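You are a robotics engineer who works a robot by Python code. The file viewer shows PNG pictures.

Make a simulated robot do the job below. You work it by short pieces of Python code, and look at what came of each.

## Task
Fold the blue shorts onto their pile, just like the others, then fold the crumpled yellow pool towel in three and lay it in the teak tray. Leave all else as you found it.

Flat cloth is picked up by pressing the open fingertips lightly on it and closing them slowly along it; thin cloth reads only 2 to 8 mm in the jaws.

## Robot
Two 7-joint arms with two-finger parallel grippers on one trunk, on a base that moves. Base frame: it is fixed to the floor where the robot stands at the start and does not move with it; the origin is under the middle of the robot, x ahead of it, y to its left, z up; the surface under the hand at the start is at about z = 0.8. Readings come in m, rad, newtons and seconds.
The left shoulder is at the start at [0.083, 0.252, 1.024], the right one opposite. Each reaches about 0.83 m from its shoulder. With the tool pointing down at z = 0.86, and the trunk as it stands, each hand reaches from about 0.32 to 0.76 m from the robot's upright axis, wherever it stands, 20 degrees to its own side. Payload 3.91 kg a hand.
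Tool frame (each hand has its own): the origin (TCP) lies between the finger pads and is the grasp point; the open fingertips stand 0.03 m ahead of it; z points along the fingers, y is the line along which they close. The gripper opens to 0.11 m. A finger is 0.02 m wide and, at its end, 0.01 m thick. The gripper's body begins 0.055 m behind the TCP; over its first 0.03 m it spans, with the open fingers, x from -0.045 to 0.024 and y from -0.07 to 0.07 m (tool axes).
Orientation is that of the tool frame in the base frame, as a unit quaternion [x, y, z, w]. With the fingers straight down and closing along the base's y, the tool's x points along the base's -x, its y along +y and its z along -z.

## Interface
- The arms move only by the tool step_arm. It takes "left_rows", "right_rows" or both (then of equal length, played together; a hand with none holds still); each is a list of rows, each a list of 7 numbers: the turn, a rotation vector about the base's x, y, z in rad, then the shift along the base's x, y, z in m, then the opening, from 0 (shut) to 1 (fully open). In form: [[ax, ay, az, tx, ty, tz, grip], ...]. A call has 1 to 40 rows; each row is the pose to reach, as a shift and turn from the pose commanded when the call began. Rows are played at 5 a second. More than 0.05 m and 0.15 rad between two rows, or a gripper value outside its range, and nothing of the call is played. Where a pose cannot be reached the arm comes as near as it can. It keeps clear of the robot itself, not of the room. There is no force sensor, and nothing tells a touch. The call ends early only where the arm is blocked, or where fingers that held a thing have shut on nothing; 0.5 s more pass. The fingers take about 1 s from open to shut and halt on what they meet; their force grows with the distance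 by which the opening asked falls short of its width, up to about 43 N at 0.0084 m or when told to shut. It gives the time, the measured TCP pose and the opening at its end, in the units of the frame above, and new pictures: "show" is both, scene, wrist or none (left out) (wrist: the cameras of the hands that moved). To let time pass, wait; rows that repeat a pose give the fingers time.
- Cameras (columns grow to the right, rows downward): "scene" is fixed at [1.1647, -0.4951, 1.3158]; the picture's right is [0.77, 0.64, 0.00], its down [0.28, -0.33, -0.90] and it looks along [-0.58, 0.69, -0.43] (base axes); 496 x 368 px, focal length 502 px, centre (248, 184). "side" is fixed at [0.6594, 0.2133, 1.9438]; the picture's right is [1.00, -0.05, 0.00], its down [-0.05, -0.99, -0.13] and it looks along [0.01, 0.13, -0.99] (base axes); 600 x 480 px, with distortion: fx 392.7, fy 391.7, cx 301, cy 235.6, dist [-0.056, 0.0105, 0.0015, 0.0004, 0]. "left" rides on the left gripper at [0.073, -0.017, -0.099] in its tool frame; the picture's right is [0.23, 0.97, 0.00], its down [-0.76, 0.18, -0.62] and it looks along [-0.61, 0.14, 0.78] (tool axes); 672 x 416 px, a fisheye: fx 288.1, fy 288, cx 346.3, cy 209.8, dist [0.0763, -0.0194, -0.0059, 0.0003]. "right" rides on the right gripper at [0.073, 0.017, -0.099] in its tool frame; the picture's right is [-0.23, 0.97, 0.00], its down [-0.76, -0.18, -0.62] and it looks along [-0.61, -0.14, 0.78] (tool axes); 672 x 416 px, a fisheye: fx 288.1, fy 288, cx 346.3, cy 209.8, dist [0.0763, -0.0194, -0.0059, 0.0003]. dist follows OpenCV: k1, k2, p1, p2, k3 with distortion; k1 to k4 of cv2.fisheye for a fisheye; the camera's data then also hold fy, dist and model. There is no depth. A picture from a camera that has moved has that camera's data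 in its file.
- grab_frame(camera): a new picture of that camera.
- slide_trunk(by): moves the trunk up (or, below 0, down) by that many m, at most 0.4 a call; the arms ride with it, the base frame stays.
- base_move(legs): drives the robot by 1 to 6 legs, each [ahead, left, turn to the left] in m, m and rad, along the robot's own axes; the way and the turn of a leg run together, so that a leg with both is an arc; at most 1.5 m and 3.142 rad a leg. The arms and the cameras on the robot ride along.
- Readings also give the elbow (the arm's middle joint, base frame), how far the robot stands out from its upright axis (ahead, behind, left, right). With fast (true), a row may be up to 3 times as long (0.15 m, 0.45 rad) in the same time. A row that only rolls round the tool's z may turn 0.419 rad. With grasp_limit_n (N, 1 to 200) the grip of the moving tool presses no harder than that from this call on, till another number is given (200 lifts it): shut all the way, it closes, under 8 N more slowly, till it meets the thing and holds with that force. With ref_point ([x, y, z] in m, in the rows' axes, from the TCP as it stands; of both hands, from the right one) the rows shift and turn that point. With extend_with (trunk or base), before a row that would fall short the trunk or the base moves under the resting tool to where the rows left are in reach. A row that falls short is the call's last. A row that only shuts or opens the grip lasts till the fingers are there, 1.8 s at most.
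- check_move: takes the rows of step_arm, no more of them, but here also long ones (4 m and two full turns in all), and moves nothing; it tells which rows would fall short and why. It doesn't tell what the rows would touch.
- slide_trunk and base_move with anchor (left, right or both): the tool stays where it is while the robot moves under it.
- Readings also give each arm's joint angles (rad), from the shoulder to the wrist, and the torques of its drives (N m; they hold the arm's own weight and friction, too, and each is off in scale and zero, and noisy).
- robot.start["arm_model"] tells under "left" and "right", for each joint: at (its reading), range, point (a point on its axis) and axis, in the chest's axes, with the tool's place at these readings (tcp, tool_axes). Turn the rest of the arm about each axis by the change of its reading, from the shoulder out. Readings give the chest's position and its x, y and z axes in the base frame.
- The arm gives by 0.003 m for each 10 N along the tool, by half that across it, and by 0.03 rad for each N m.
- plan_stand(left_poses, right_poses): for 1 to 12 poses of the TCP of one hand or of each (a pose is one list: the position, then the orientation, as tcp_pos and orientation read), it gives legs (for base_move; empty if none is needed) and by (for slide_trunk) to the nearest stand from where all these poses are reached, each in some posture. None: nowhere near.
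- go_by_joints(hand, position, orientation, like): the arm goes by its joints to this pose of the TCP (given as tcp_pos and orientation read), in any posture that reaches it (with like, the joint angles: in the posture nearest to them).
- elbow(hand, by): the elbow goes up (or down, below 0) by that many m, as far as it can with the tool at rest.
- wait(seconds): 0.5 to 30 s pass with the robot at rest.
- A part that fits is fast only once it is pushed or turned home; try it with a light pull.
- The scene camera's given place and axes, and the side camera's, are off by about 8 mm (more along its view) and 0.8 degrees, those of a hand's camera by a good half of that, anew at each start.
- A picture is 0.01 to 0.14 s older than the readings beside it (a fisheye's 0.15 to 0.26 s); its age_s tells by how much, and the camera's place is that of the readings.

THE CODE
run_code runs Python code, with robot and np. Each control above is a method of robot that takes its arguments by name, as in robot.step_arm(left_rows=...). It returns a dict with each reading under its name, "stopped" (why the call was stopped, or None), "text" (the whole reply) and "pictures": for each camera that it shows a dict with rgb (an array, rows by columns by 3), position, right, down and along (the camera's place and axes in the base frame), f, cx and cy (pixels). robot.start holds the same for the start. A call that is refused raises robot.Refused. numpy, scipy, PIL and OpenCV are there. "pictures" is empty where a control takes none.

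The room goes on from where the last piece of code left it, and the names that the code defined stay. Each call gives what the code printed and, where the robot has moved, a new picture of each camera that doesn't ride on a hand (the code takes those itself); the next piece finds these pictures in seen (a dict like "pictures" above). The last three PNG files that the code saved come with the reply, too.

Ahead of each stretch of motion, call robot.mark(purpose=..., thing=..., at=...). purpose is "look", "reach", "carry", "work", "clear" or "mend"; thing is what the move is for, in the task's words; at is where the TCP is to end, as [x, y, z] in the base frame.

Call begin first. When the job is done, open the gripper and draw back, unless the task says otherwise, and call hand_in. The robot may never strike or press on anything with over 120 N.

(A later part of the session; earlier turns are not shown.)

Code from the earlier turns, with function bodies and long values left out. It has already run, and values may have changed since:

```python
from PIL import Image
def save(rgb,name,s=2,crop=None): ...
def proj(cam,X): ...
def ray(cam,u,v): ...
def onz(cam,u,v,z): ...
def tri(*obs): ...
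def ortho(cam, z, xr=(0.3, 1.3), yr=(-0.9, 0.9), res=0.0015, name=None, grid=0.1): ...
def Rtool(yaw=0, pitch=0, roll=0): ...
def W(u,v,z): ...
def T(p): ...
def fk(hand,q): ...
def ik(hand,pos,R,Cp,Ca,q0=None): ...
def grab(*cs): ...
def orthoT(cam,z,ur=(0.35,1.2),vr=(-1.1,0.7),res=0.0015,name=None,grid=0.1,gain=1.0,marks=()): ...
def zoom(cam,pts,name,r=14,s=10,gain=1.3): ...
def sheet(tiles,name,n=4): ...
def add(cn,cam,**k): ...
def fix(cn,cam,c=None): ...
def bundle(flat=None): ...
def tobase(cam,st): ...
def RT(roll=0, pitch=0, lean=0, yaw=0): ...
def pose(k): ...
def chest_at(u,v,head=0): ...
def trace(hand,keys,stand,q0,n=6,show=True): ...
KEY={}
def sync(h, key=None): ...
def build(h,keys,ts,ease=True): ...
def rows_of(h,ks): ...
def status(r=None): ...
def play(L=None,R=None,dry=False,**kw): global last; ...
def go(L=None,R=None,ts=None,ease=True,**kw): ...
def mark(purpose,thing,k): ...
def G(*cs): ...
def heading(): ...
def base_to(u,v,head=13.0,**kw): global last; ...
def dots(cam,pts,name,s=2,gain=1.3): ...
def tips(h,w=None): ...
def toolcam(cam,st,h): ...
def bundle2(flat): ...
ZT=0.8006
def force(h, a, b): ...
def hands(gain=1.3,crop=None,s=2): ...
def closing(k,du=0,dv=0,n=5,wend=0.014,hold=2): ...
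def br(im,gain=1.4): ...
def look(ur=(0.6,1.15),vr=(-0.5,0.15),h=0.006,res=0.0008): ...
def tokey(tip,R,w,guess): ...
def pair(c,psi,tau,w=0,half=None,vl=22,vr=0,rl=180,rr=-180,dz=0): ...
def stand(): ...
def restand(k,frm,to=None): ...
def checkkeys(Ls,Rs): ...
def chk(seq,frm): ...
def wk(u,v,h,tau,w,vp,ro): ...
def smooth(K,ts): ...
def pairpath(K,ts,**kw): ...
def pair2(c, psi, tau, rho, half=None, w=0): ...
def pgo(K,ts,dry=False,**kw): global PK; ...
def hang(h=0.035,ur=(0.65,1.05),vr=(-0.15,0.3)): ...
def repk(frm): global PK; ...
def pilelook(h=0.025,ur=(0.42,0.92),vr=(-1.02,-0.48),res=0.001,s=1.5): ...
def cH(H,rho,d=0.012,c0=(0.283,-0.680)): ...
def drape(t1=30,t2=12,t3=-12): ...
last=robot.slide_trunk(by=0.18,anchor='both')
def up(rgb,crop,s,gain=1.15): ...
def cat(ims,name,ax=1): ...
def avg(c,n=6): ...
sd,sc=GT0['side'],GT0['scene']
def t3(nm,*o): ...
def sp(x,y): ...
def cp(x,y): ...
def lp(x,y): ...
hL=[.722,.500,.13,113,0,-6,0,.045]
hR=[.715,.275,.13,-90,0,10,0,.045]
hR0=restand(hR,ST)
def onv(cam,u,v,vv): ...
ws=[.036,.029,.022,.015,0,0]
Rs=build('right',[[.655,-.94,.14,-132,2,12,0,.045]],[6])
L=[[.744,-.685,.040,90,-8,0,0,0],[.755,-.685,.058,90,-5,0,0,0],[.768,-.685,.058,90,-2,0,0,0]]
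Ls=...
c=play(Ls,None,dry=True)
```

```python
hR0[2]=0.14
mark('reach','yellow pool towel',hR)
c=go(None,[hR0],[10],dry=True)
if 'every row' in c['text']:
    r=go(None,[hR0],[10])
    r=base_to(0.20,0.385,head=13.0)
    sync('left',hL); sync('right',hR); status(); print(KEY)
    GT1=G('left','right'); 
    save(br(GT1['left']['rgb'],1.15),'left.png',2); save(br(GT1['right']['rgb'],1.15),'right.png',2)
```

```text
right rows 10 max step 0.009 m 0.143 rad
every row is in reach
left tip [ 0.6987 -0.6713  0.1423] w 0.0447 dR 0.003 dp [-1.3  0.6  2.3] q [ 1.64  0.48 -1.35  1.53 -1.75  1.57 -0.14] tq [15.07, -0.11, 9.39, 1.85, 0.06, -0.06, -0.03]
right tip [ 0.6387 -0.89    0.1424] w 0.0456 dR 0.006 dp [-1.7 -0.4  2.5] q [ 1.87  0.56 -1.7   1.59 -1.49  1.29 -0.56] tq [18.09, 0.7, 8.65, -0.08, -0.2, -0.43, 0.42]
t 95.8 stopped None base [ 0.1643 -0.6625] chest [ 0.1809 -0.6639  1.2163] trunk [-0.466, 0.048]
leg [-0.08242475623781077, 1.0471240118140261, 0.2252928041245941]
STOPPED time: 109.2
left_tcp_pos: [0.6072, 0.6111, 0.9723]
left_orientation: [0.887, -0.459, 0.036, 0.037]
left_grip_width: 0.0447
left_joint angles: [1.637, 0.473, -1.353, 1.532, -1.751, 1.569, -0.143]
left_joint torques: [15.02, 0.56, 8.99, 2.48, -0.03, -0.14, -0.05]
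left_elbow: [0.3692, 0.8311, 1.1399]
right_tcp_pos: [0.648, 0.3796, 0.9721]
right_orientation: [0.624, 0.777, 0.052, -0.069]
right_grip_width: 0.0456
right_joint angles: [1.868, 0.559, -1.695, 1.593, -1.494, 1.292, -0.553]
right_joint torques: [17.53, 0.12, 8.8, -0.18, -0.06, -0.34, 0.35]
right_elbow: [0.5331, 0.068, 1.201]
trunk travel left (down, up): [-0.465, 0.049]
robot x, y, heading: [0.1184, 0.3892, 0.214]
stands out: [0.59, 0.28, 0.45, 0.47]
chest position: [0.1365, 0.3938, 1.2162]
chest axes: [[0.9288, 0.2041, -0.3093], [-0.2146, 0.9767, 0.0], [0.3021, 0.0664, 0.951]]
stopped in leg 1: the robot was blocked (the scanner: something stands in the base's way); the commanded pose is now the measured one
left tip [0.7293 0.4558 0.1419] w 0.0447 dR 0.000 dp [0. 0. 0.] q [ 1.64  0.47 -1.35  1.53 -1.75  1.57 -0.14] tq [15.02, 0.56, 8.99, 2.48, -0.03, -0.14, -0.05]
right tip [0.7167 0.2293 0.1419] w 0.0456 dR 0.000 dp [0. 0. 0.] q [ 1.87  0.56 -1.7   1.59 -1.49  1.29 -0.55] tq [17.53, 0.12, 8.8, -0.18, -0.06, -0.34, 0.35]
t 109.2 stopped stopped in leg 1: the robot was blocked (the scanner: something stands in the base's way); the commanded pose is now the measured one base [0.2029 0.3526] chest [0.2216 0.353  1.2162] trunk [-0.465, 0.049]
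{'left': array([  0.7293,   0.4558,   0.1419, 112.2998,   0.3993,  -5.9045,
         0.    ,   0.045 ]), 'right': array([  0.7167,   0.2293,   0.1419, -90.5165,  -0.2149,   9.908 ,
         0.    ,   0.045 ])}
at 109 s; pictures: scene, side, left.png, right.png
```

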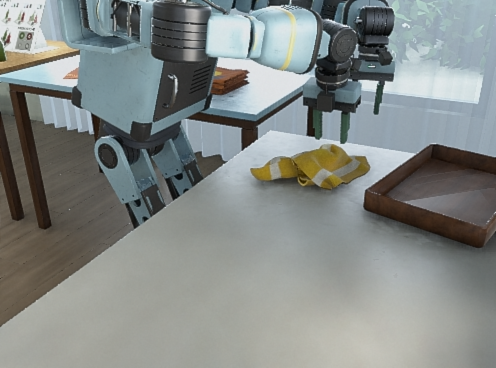

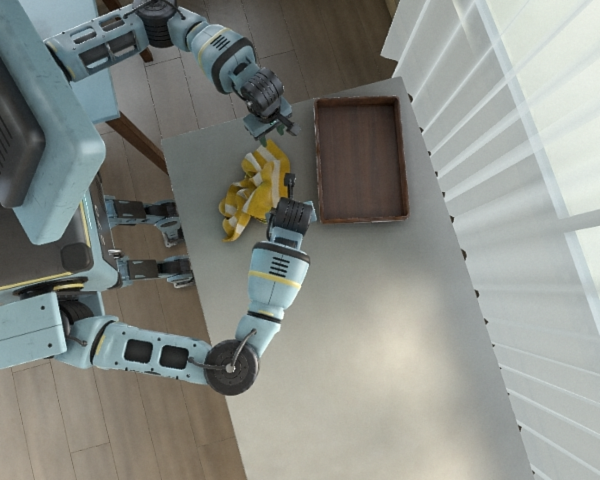

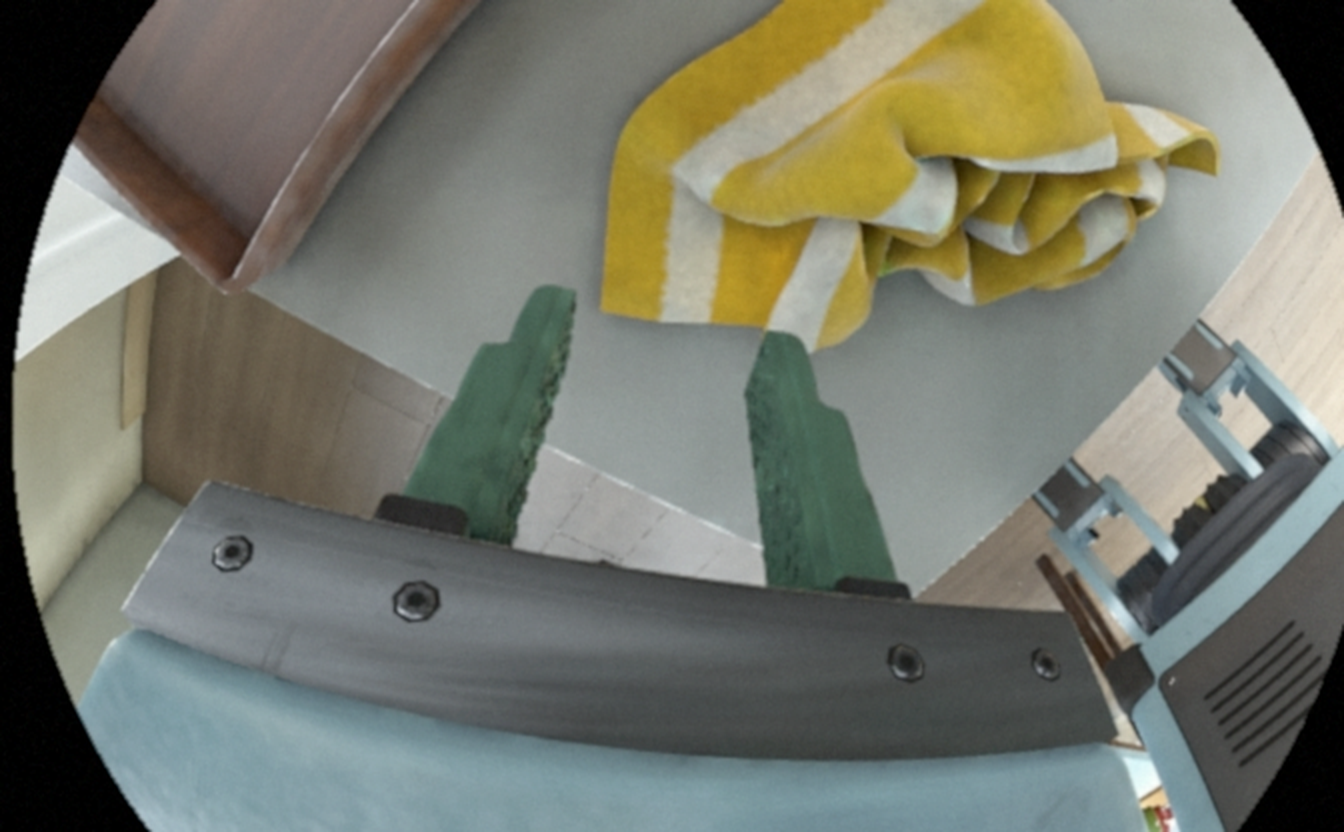

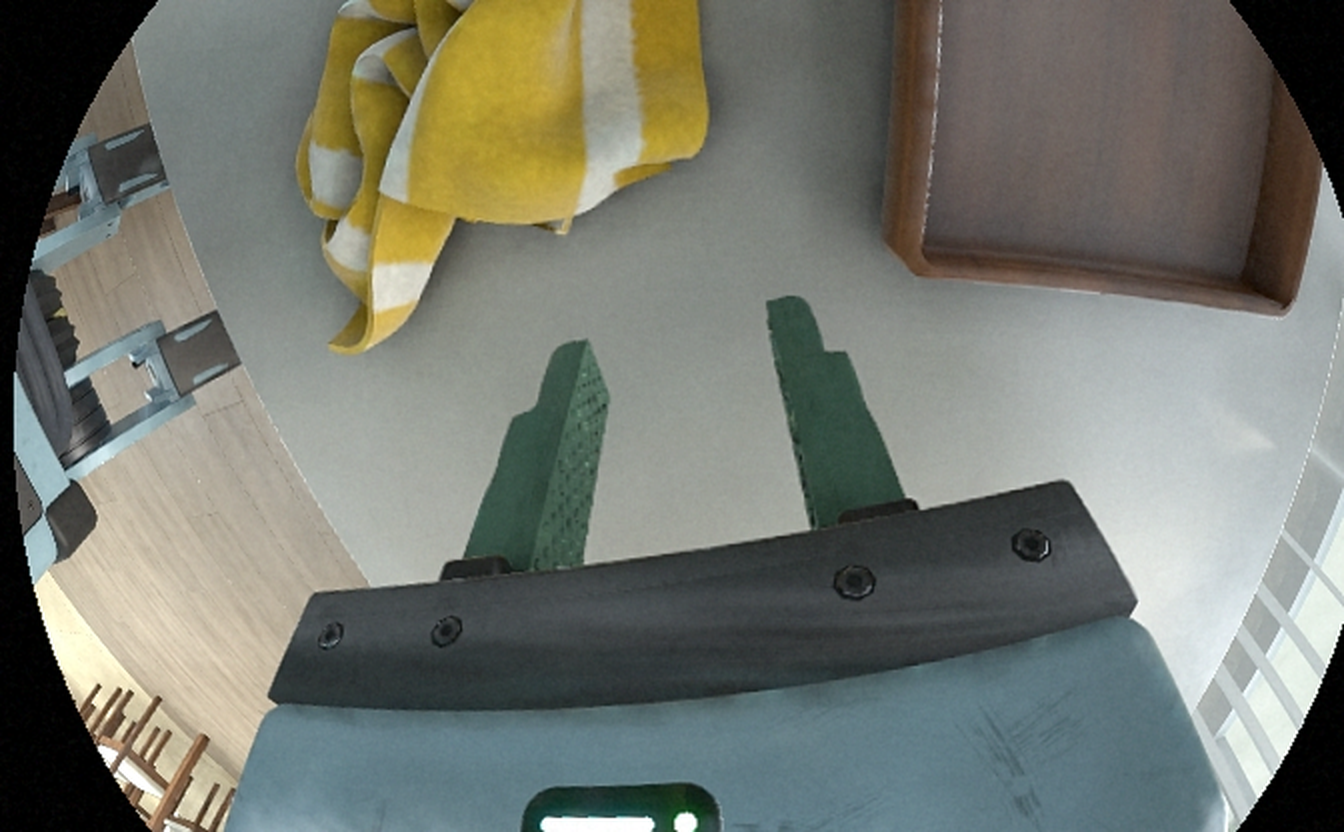

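```python
a=orthoT(GT1['left'],ZT+0.004,ur=(0.62,0.80),vr=(0.36,0.55),res=0.0003,grid=0.02,gain=1.1)
b=orthoT(GT1['right'],ZT+0.018,ur=(0.62,0.80),vr=(0.22,0.36),res=0.0003,grid=0.02,gain=1.1)
cat([a,b],'o1.png')
t3('B',(GT1['right'],333.5,85),cp(1302,326),lp(806,728))
t3('stripe1 a',(GT1['right'],308,93),cp(1243,309),lp(853,655))
t3('stripe1 b',(GT1['right'],289,106),cp(1196,272),lp(910,603))
t3('crest',(GT1['right'],350,76.5),cp(1368,288),lp(845,838))
t3('A',(GT1['left'],301,156),sp(520,86),cp(1492,145))
for nm,a,b in [('near right',(320.8,222.7),(366.7,189.3)),('far right',(409,218.5),(486,229)),('near left',(314.5,100),(431,144.5))]:
    t3(nm,(sd,*a),(sc,*b))
t3('tray nr',(GT1['right'],459,137),(sd,320.8,222.7),(sc,366.7,189.3))
t3('tray fr',(GT1['right'],644,158),(sd,409,218.5),(sc,486,229))
t3('tray nl',(GT1['left'],114,147),(sd,314.5,100),(sc,431,144.5))
```

```text
B [0.7104 0.2706 0.0058] [0.0016, 0.0018, 0.0023]
stripe1 a [0.6851 0.2689 0.0089] [0.0012, 0.0014, 0.0022]
stripe1 b [0.665  0.2634 0.0236] [0.0034, 0.0006, 0.0038]
crest [0.73   0.2793 0.0275] [0.0059, 0.0071, 0.0072]
A [0.7268 0.5107 0.0033] [0.0016, 0.0027, 0.0011]
near right [0.8037 0.2107 0.0498] [0.0049, 0.0049]
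far right [1.0474 0.1543 0.0474] [0.0011, 0.0011]
near left [0.8839 0.5739 0.0432] [0.0003, 0.0003]
tray nr [0.805  0.2098 0.0513] [0.0026, 0.0062, 0.0037]
tray fr [1.0475 0.1541 0.0479] [0.0006, 0.0014, 0.001]
tray nl [0.886  0.5732 0.0476] [0.0068, 0.0027, 0.0045]
at 109 s; pictures: o1.png
```

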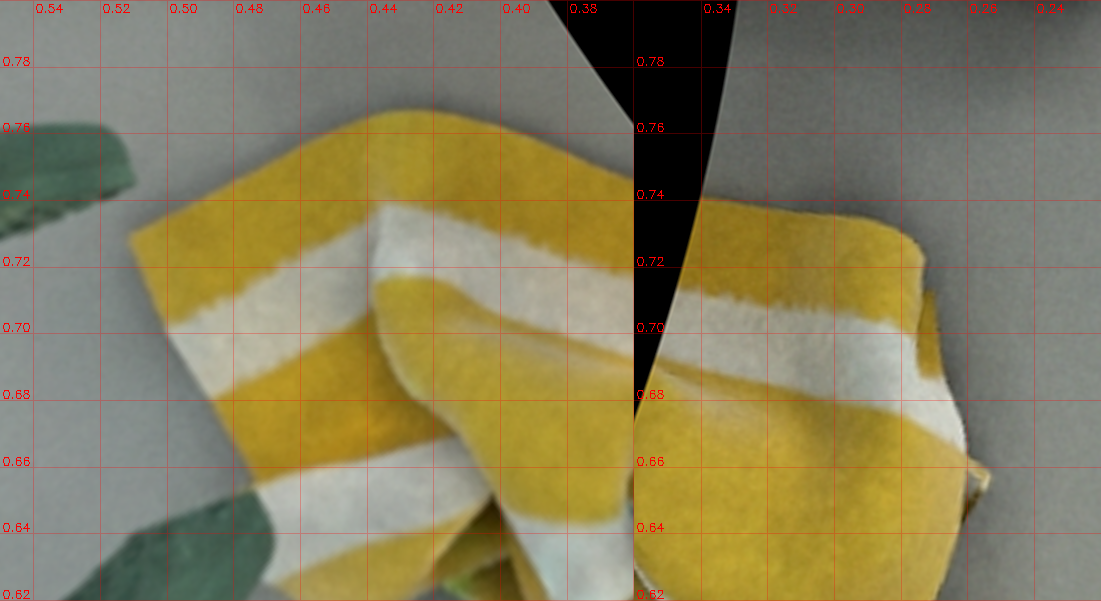

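```python
aL=[.7264,.487,.001,90,-4,-8,27,.042]; aR=[.7255,.306,.001,-90,-4,12,-4,.042]
uL=list(aL); uL[2]=.06; uR=list(aR); uR[2]=.06; uR[0]+=.003; uR[1]-=.006
mark('reach','yellow pool towel',aR)
c=go([uL,aL],[uR,aR],[6,12],dry=True)
if 'every row' in c['text']:
    r0=last; r=go([uL,aL],[uR,aR],[6,12]); print(force('left',r0,r),force('right',r0,r))
    g=hands(gain=1.15,crop=(170,20,530,320),s=3)
    sc_=G('scene')['scene']; Image.fromarray(up(sc_['rgb'],(240,110,400,210),6)).save('c1.png')
```

```text
left rows 12 max step 0.018 m 0.024 rad
right rows 12 max step 0.023 m 0.022 rad
every row is in reach
left tip [0.7262 0.4866 0.004 ] w 0.0417 dR 0.007 dp [-0.4 -0.5  3. ] q [ 1.41  0.52 -1.41  1.42 -1.87  1.31 -0.21] tq [12.2, 0.58, 5.8, 3.63, 0.09, -0.13, -0.06]
right tip [0.7259 0.3058 0.0037] w 0.0423 dR 0.003 dp [ 0.4 -0.3  2.7] q [ 1.61  0.28 -1.74  1.22 -1.56  1.12 -0.58] tq [15.68, 0.16, 5.95, 0.14, -0.29, -0.51, 0.45]
t 112.1 stopped None base [0.2029 0.3526] chest [0.2203 0.3529 1.2166] trunk [-0.465, 0.049]
[ 4.8 -0.2  3.2] [0.9 0.3 4.5]
at 112 s; pictures: scene, side, left.png, right.png, c1.png
```

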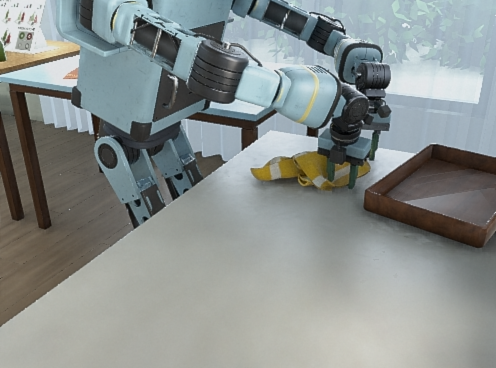

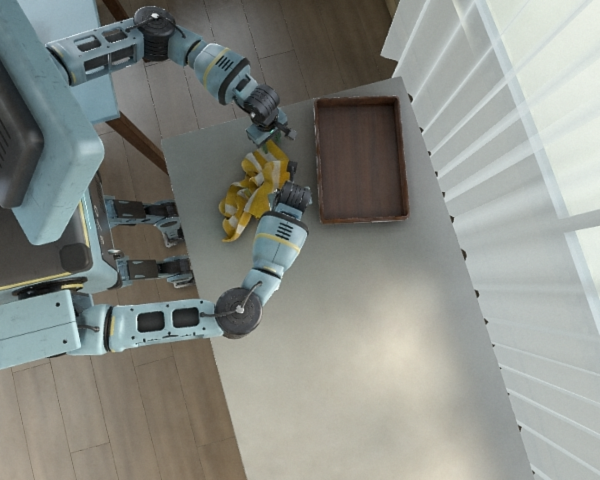

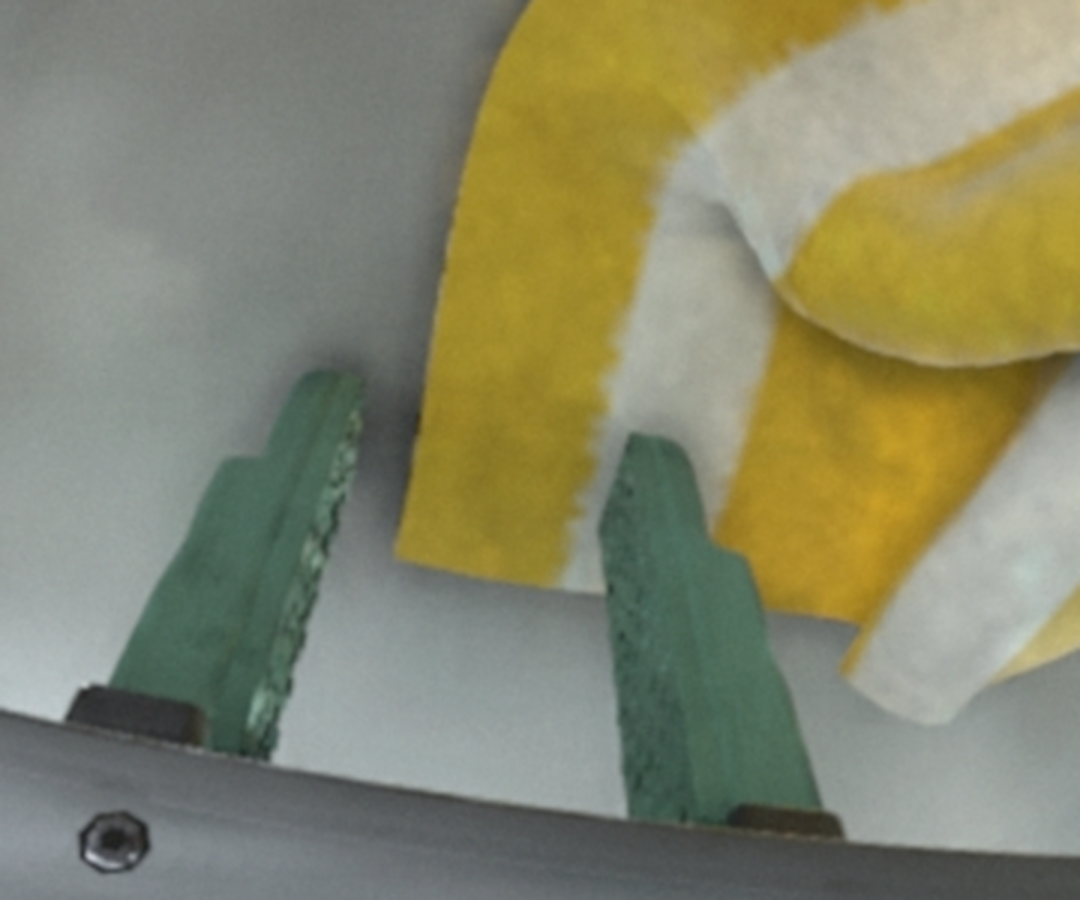

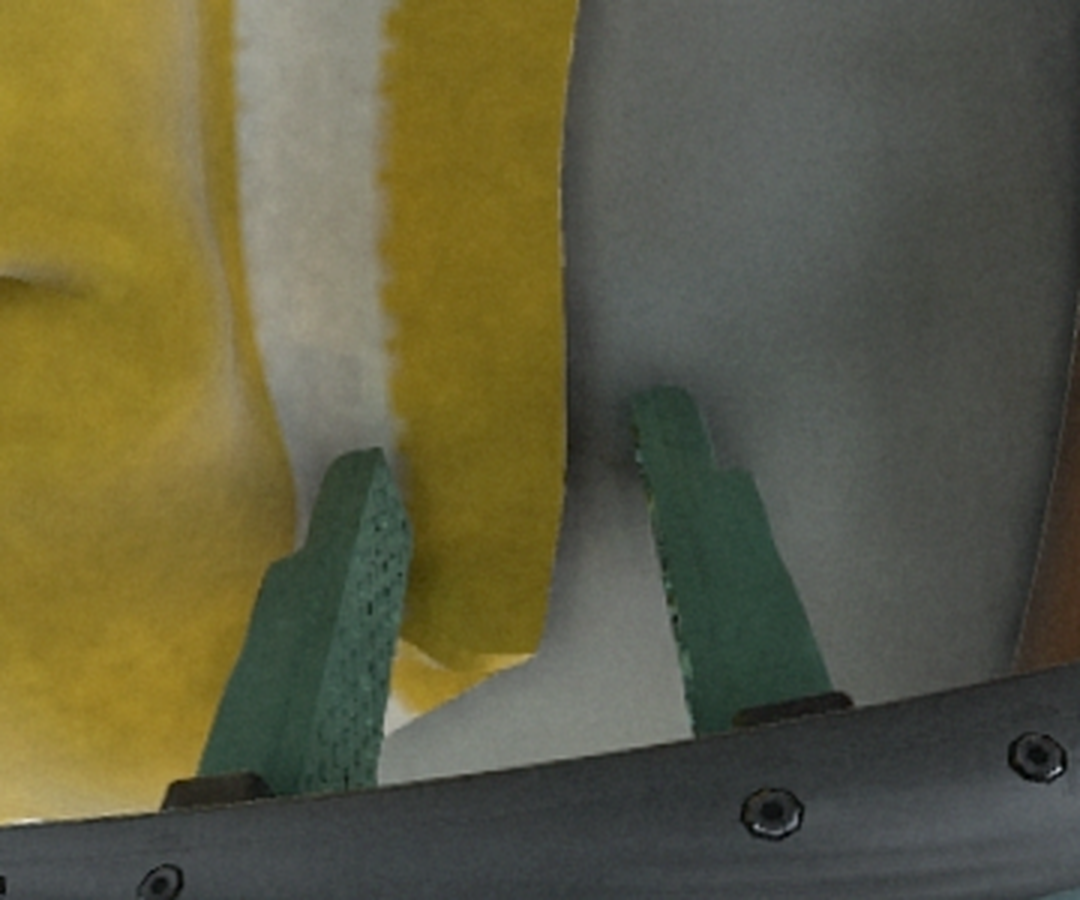

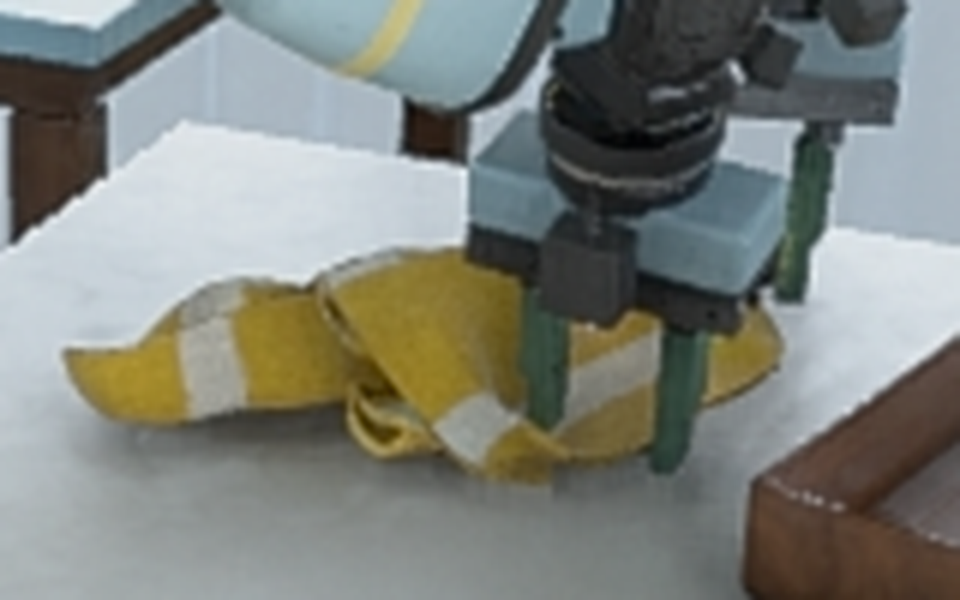

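```python
def closeu(k,h,ws=(None,.035,.028,.021,.014,0,0),tilts=None,wend=.006,sign=-1):
    # close along the (yawed) u axis, the finger on the side 'sign' staying in place
    out=[]; w0=k[7]; n=np.array([np.cos(np.radians(k[6])),np.sin(np.radians(k[6]))])
    for i,w in enumerate(ws):
        w=w0 if w is None else w; a=np.array(k,float); a[2]=h; a[7]=w; a[:2]+=sign*n*(w0-max(w,wend))/2
        if tilts is not None: a[4]=tilts[i]
        out.append(a)
    return np.array(out)
tl=[-4,-5,-6,-7,-8,-8,-8]
r=play(closeu(aL,-.002,tilts=tl),closeu(aR,-.002,tilts=tl),grasp_limit_n=22)
g=hands(gain=1.15,crop=(170,20,530,320),s=3)
```

```text
left tip [0.7115 0.4786 0.0036] w 0.0048 dR 0.009 dp [ 1.  -0.   5.6] q [ 1.4   0.52 -1.39  1.42 -1.81  1.32 -0.22] tq [9.73, 0.9, 5.01, 1.73, 0.04, 0.09, -0.04]
right tip [0.7077 0.3077 0.0035] w 0.006 dR 0.008 dp [0.  0.5 5.5] q [ 1.61  0.28 -1.73  1.24 -1.52  1.15 -0.57] tq [13.95, -0.03, 3.76, 0.02, -0.42, -0.17, 0.37]
t 114.4 stopped None base [0.2028 0.3525] chest [0.2201 0.3527 1.2162] trunk [-0.465, 0.049]
at 114 s; pictures: scene, side, left.png, right.png
```

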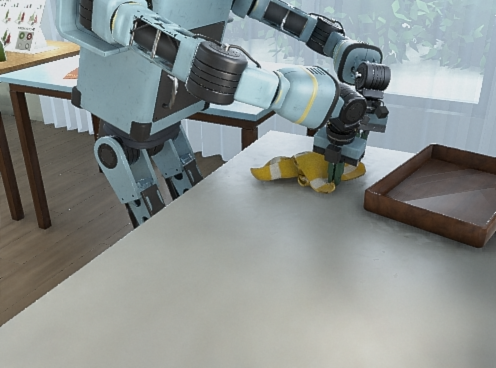

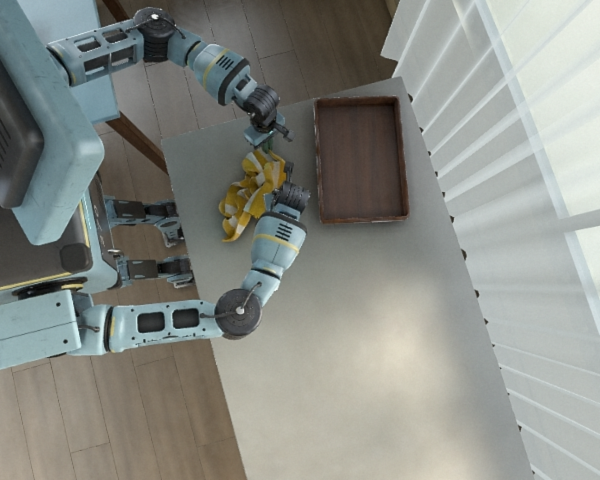

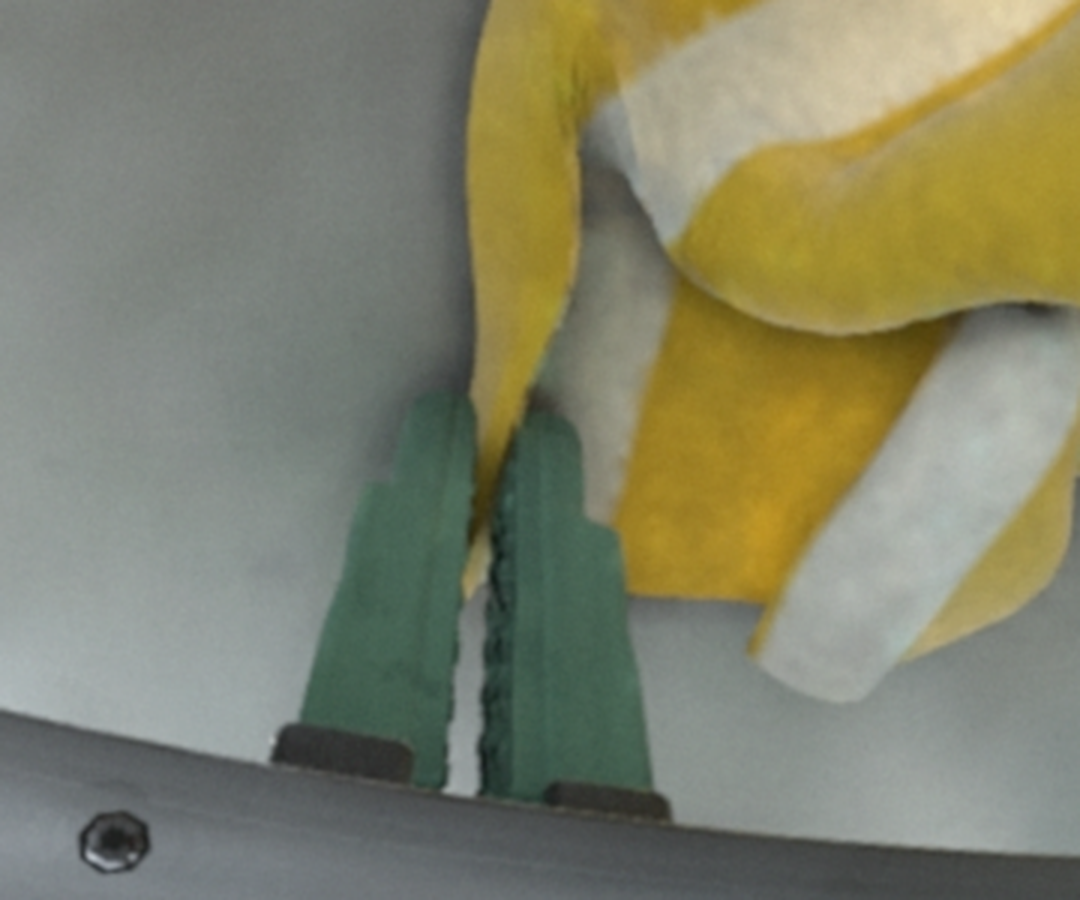

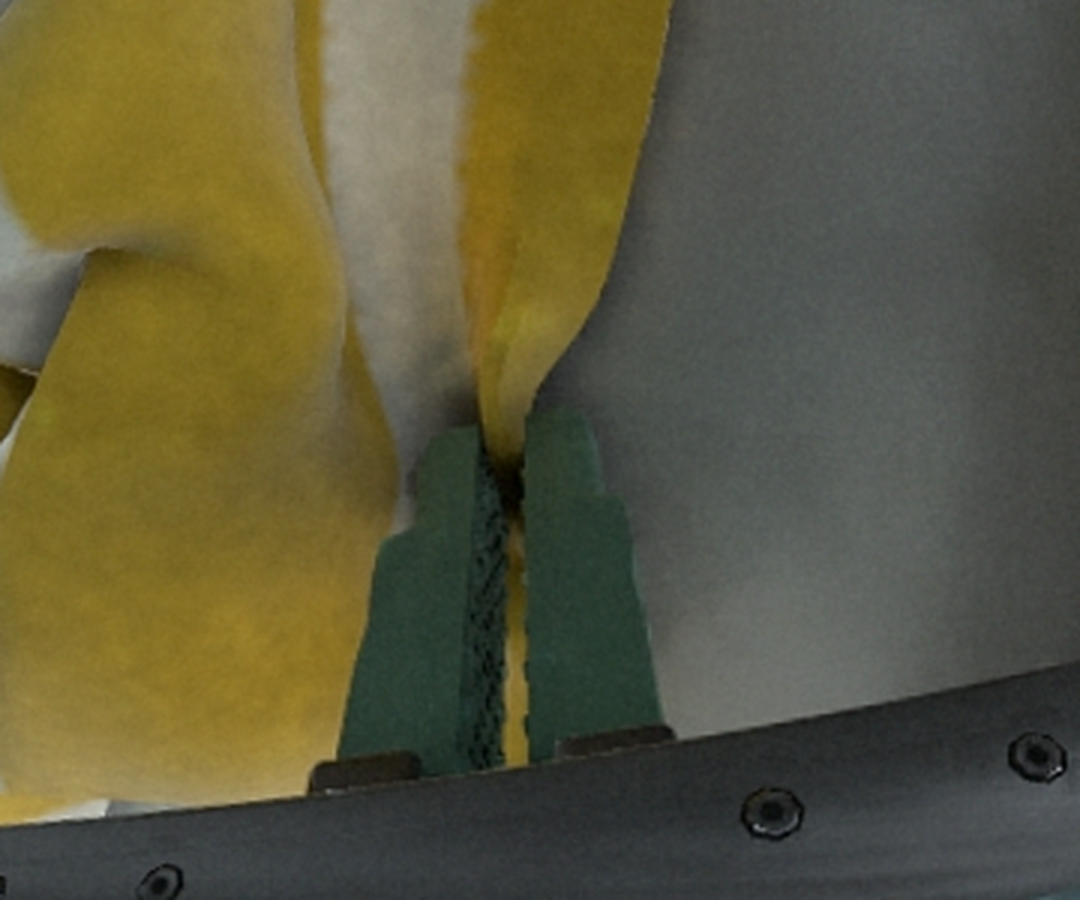

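```python
def tw(u,v,h,half,tau,psi=0,w=0,ll=-8,lr=12,dz=0):
    e=np.array([-np.sin(np.radians(psi)),np.cos(np.radians(psi))])
    return ([u+half*e[0],v+half*e[1],h+dz,90,tau,ll,psi,w],[u-half*e[0],v-half*e[1],h-dz,-90,tau,lr,psi,w])
def tgo(K,ts,dry=False,**kw):
    ps=[tw(*k) for k in K]; L=[p[0] for p in ps]; R=[p[1] for p in ps]
    c=go(L,R,ts,dry=True)
    if dry or 'every row' not in c['text']: return None
    return go(L,R,ts,**kw)
K=[[.70,.385,.13,.094,-3],[.70,.365,.34,.098,8],[.73,.352,.54,.098,24]]
mark('work','yellow pool towel',tw(*K[-1])[1])
r=tgo(K,[6,13,20])
if r:
    g=hands(gain=1.15,s=1.5); sc_=G('scene')['scene']; Image.fromarray(up(sc_['rgb'],(220,0,460,220),4.5)).save('c1.png')
```

```text
left rows 20 max step 0.035 m 0.110 rad
right rows 20 max step 0.035 m 0.049 rad
every row is in reach
left tip [0.7303 0.4494 0.5397] w 0.0045 dR 0.003 dp [ 0.2 -0.6 -0.3] q [ 2.4   0.41 -1.3   1.39 -1.46  1.78 -0.55] tq [13.66, 0.45, 7.27, -2.87, -0.51, -0.39, -0.01]
right tip [0.7303 0.2538 0.5402] w 0.0042 dR 0.005 dp [ 0.1 -0.2  0.2] q [ 2.46  0.44 -1.4   1.39 -1.35  1.65 -0.59] tq [16.05, -0.71, 7.25, -2.83, -0.47, -0.62, 0.36]
t 119.2 stopped None base [0.203  0.3526] chest [0.2221 0.3527 1.2159] trunk [-0.465, 0.049]
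at 120 s; pictures: scene, side, left.png, right.png, c1.png
```

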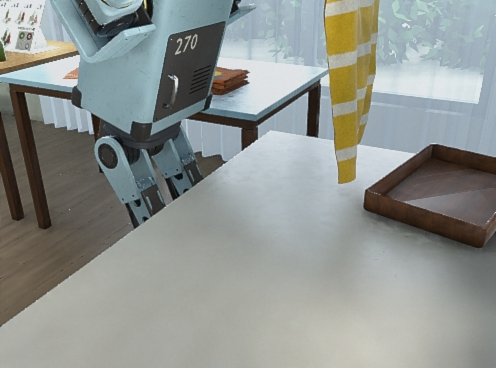

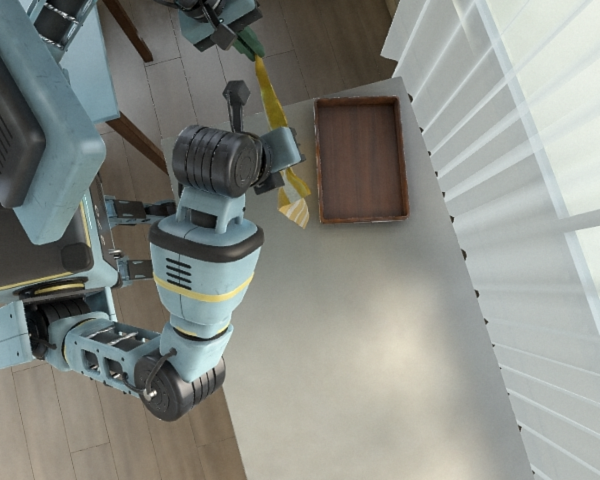

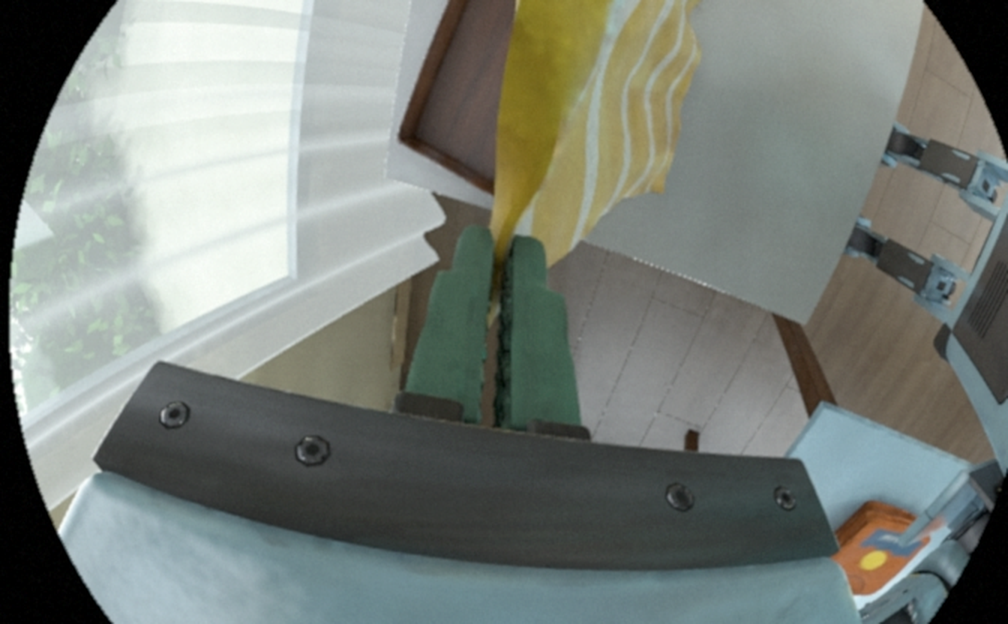

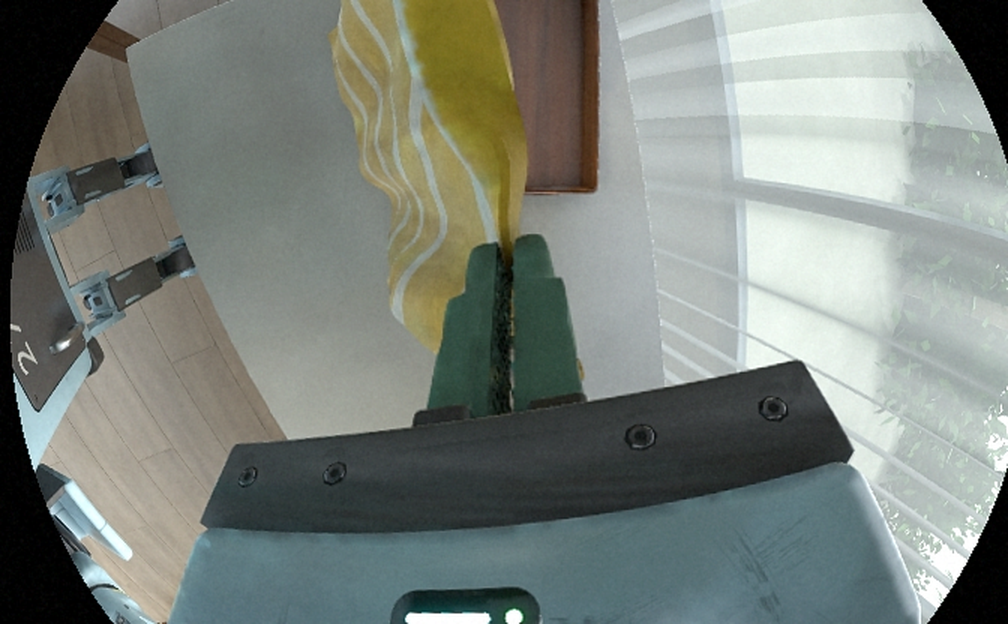

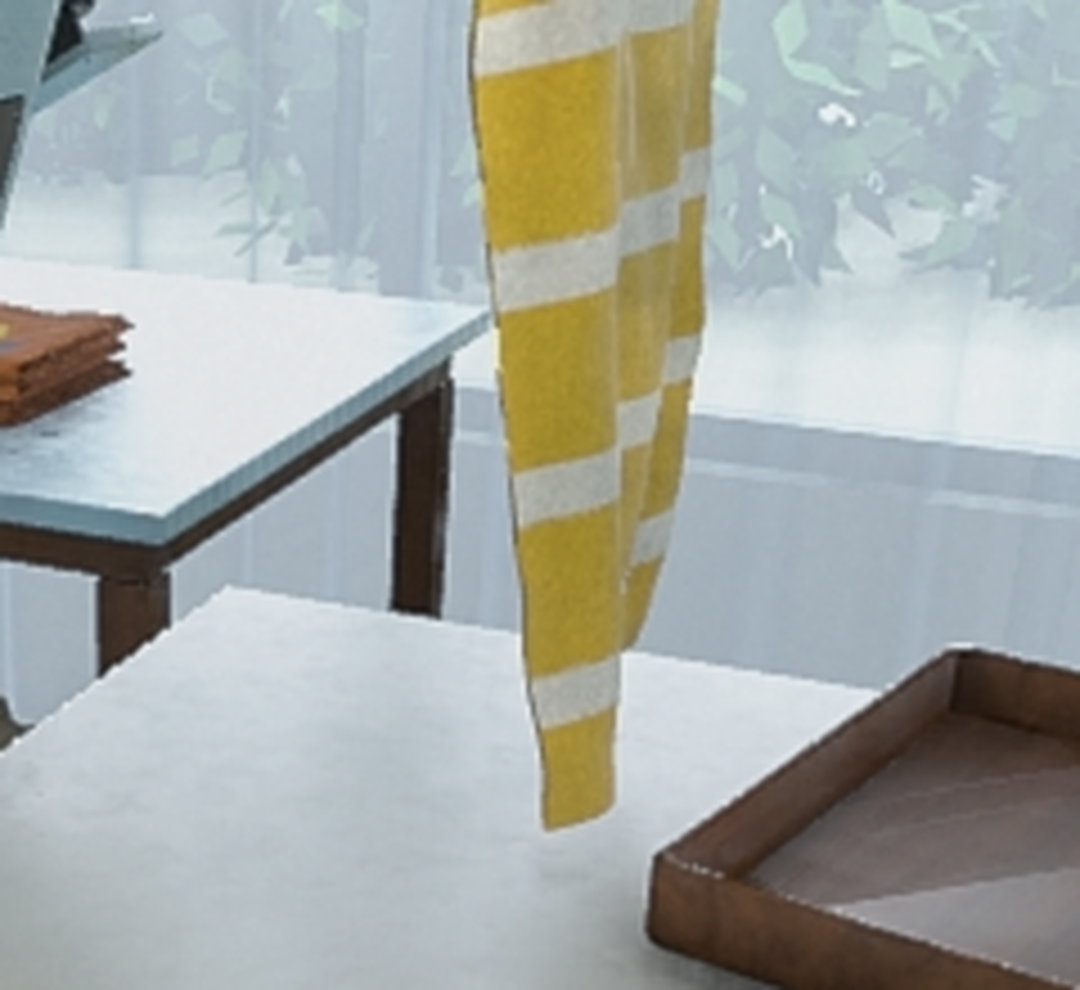

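```python
g=G('left','right','scene','side'); GT2=g
def onu(cam,u,v,uu):
    d=T(ray(cam,u,v)); p=T(cam['position']); return p+d*(uu-p[0])/d[0]-[0,0,ZT]
sc2=g['scene']
for nm,xy in dict(corner=(547,830),s1a=(541,729),s1b=(533,680),s2a=(518,527),s2b=(511,474),s3a=(497,312),s3b=(489,253),s4a=(476,77),s4b=(474,14)).items():
    print(nm,onv(sc2,220+xy[0]/4.5-.4,xy[1]/4.5-.4,0.215),onu(sc2,220+xy[0]/4.5-.4,xy[1]/4.5-.4,0.715))
cat([up(g['left']['rgb'],(320,0,500,200),4.5,1.3),up(g['right']['rgb'],(200,0,370,250),4,1.3)],'c1.png')
Image.fromarray(up(g['side']['rgb'],(230,40,330,240),5,1.2)).save('c2.png')
```

```text
corner [0.7508 0.215  0.0491] [ 0.715   0.3422 -0.0125]
s1a [0.7435 0.215  0.1011] [0.715  0.3136 0.0585]
s1b [0.7376 0.215  0.1252] [0.715  0.2915 0.0941]
s2a [0.7244 0.215  0.199 ] [0.715  0.2455 0.1889]
s2b [0.7191 0.215  0.2236] [0.715  0.2282 0.2195]
s3a [0.707  0.215  0.2968] [0.715  0.1904 0.3024]
s3b [0.7014 0.215  0.3224] [0.715  0.1739 0.3308]
s4a [0.6901 0.215  0.3965] [0.715  0.1425 0.4059]
s4b [0.6874 0.215  0.4222] [0.715  0.1353 0.4303]
at 124 s; pictures: c1.png, c2.png
```

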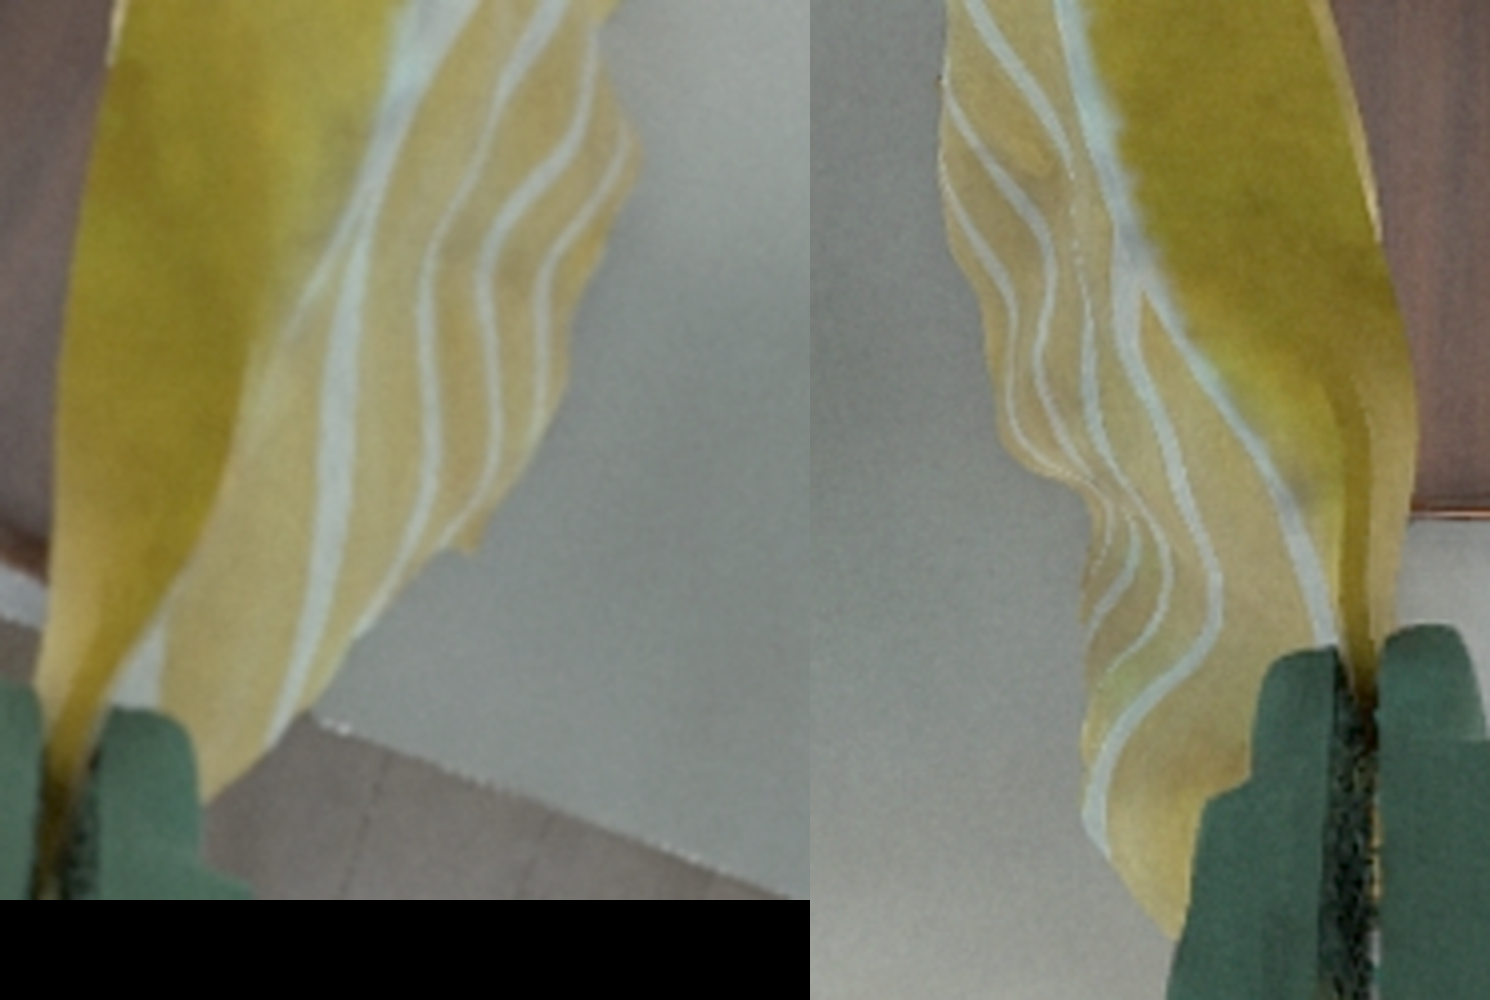

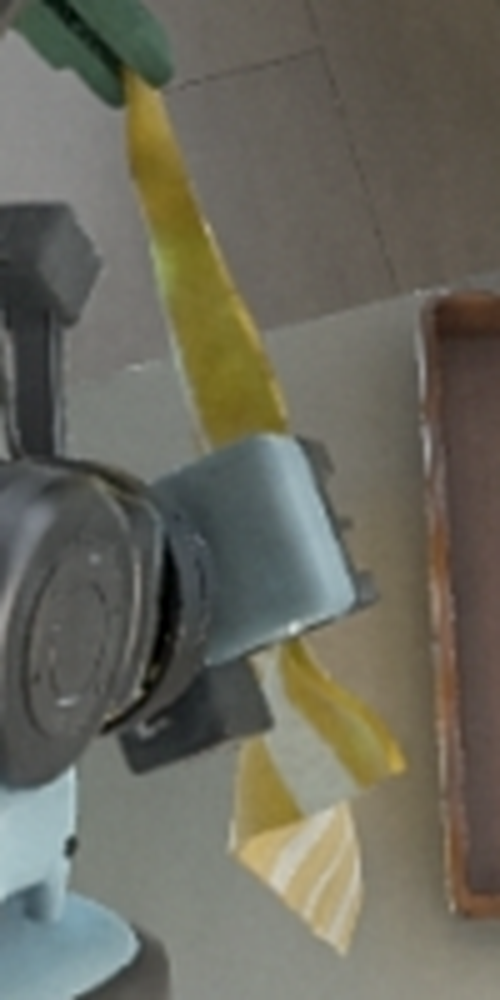

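```python
def chkT(K,frm):
    return chk([tw(*k) for k in K],frm)
SW=(0.20,-0.02,0); cv=-0.02
lay=[[.85,cv,.50,.098,42],[.74,cv,.445,.098,25],[.61,cv,.35,.098,5],[.50,cv,.25,.098,-12],[.48,cv,.165,.098,-12],[.56,cv,.115,.098,-12],[.615,cv,.02,.098,-12]]
print(chkT(lay,SW))
for u in(.79,.80,.81,.82): print(u,chkT([[.7,cv,.2,.11,0],[u,cv-.02,.0,.125,-4,0,.04,0,0]],SW))
for u,t in((.52,0),(.52,15),(.52,30),(.50,0),(.49,4),(.48,4)): print(u,t,chkT([[.7,cv,.2,.11,0],[u,cv-.02,.02,.125,t,0,.04,0,0]],SW))
```

```text
every row is in reach
0.79 every row is in reach
0.8 every row is in reach
0.81 every row is in reach
0.82 every row is in reach
0.52 0 every row is in reach
0.52 15 every row is in reach
0.52 30 every row is in reach
0.5 0 every row is in reach
0.49 4 every row is in reach
0.48 4 every row is in reach
at 124 s; pictures: scene, side
```

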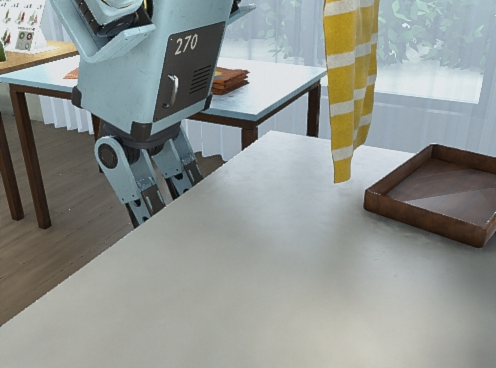

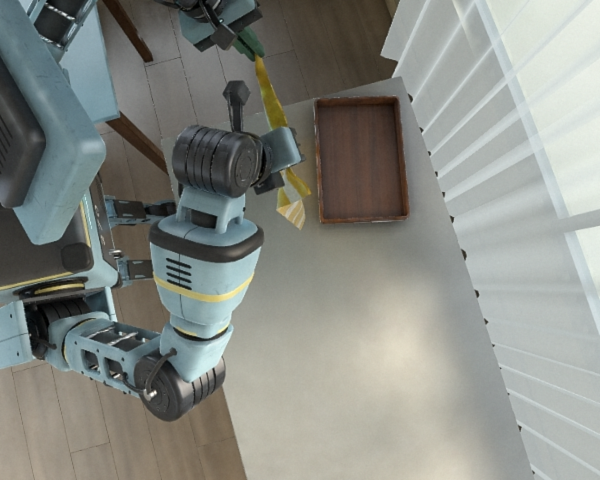

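```python
K=[[.855,cv,.525,.098,43],[.82,cv,.475,.098,36],[.735,cv,.44,.098,24],[.61,cv,.35,.098,5],[.52,cv,.265,.098,-10]]
mark('work','yellow pool towel',tw(*K[-1])[1])
r=base_to(0.20,-0.02); status()
r=tgo(K,[8,12,16,22,28])
def tlook(h=0.004,ur=(0.4,0.95),vr=(-0.3,0.25),res=0.001):
    g=G('left','right','scene','side')
    cat([orthoT(g[c],ZT+h,ur=ur,vr=vr,res=res,grid=0.05,gain=1.1) for c in('side','scene')],'o1.png')
    cat([orthoT(g[c],ZT+h,ur=ur,vr=vr,res=res,grid=0.05,gain=1.1) for c in('left','right')],'o2.png')
    Image.fromarray(up(g['scene']['rgb'],(60,130,400,368),3.2)).save('c1.png'); return g
if r: g=tlook()
```

```text
leg [0.00093927714015557, -0.37257913484032834, 0.0]
left tip [0.7271 0.0807 0.5398] w 0.0045 dR 0.000 dp [0. 0. 0.] q [ 2.4   0.41 -1.3   1.39 -1.46  1.78 -0.55] tq [13.32, 0.79, 7.52, -2.54, -0.43, -0.44, -0.06]
right tip [ 0.728  -0.1148  0.5399] w 0.0042 dR 0.000 dp [0. 0. 0.] q [ 2.46  0.44 -1.4   1.39 -1.35  1.65 -0.59] tq [16.24, -0.18, 7.14, -3.1, -0.52, -0.6, 0.36]
t 128.0 stopped None base [ 0.1979 -0.0204] chest [ 0.2192 -0.0178  1.2161] trunk [-0.465, 0.049]
left rows 28 max step 0.025 m 0.058 rad
right rows 28 max step 0.025 m 0.058 rad
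every row is in reach
left tip [0.5195 0.0769 0.2655] w 0.0045 dR 0.005 dp [-0.6 -1.2  0.5] q [ 1.97  0.66 -1.42  2.19 -1.23  1.56  0.01] tq [11.6, 0.15, 7.23, -1.34, 0.29, -0.09, -0.13]
right tip [ 0.52   -0.1189  0.2647] w 0.0042 dR 0.006 dp [-0.1 -1.1 -0.3] q [ 2.07  0.72 -1.54  2.2  -1.18  1.41 -0.08] tq [13.08, 0.06, 7.61, -1.31, 0.01, -0.36, 0.39]
t 134.2 stopped None base [ 0.1979 -0.0208] chest [ 0.2195 -0.0185  1.2158] trunk [-0.465, 0.049]
at 134 s; pictures: scene, side, o1.png, o2.png, c1.png
```

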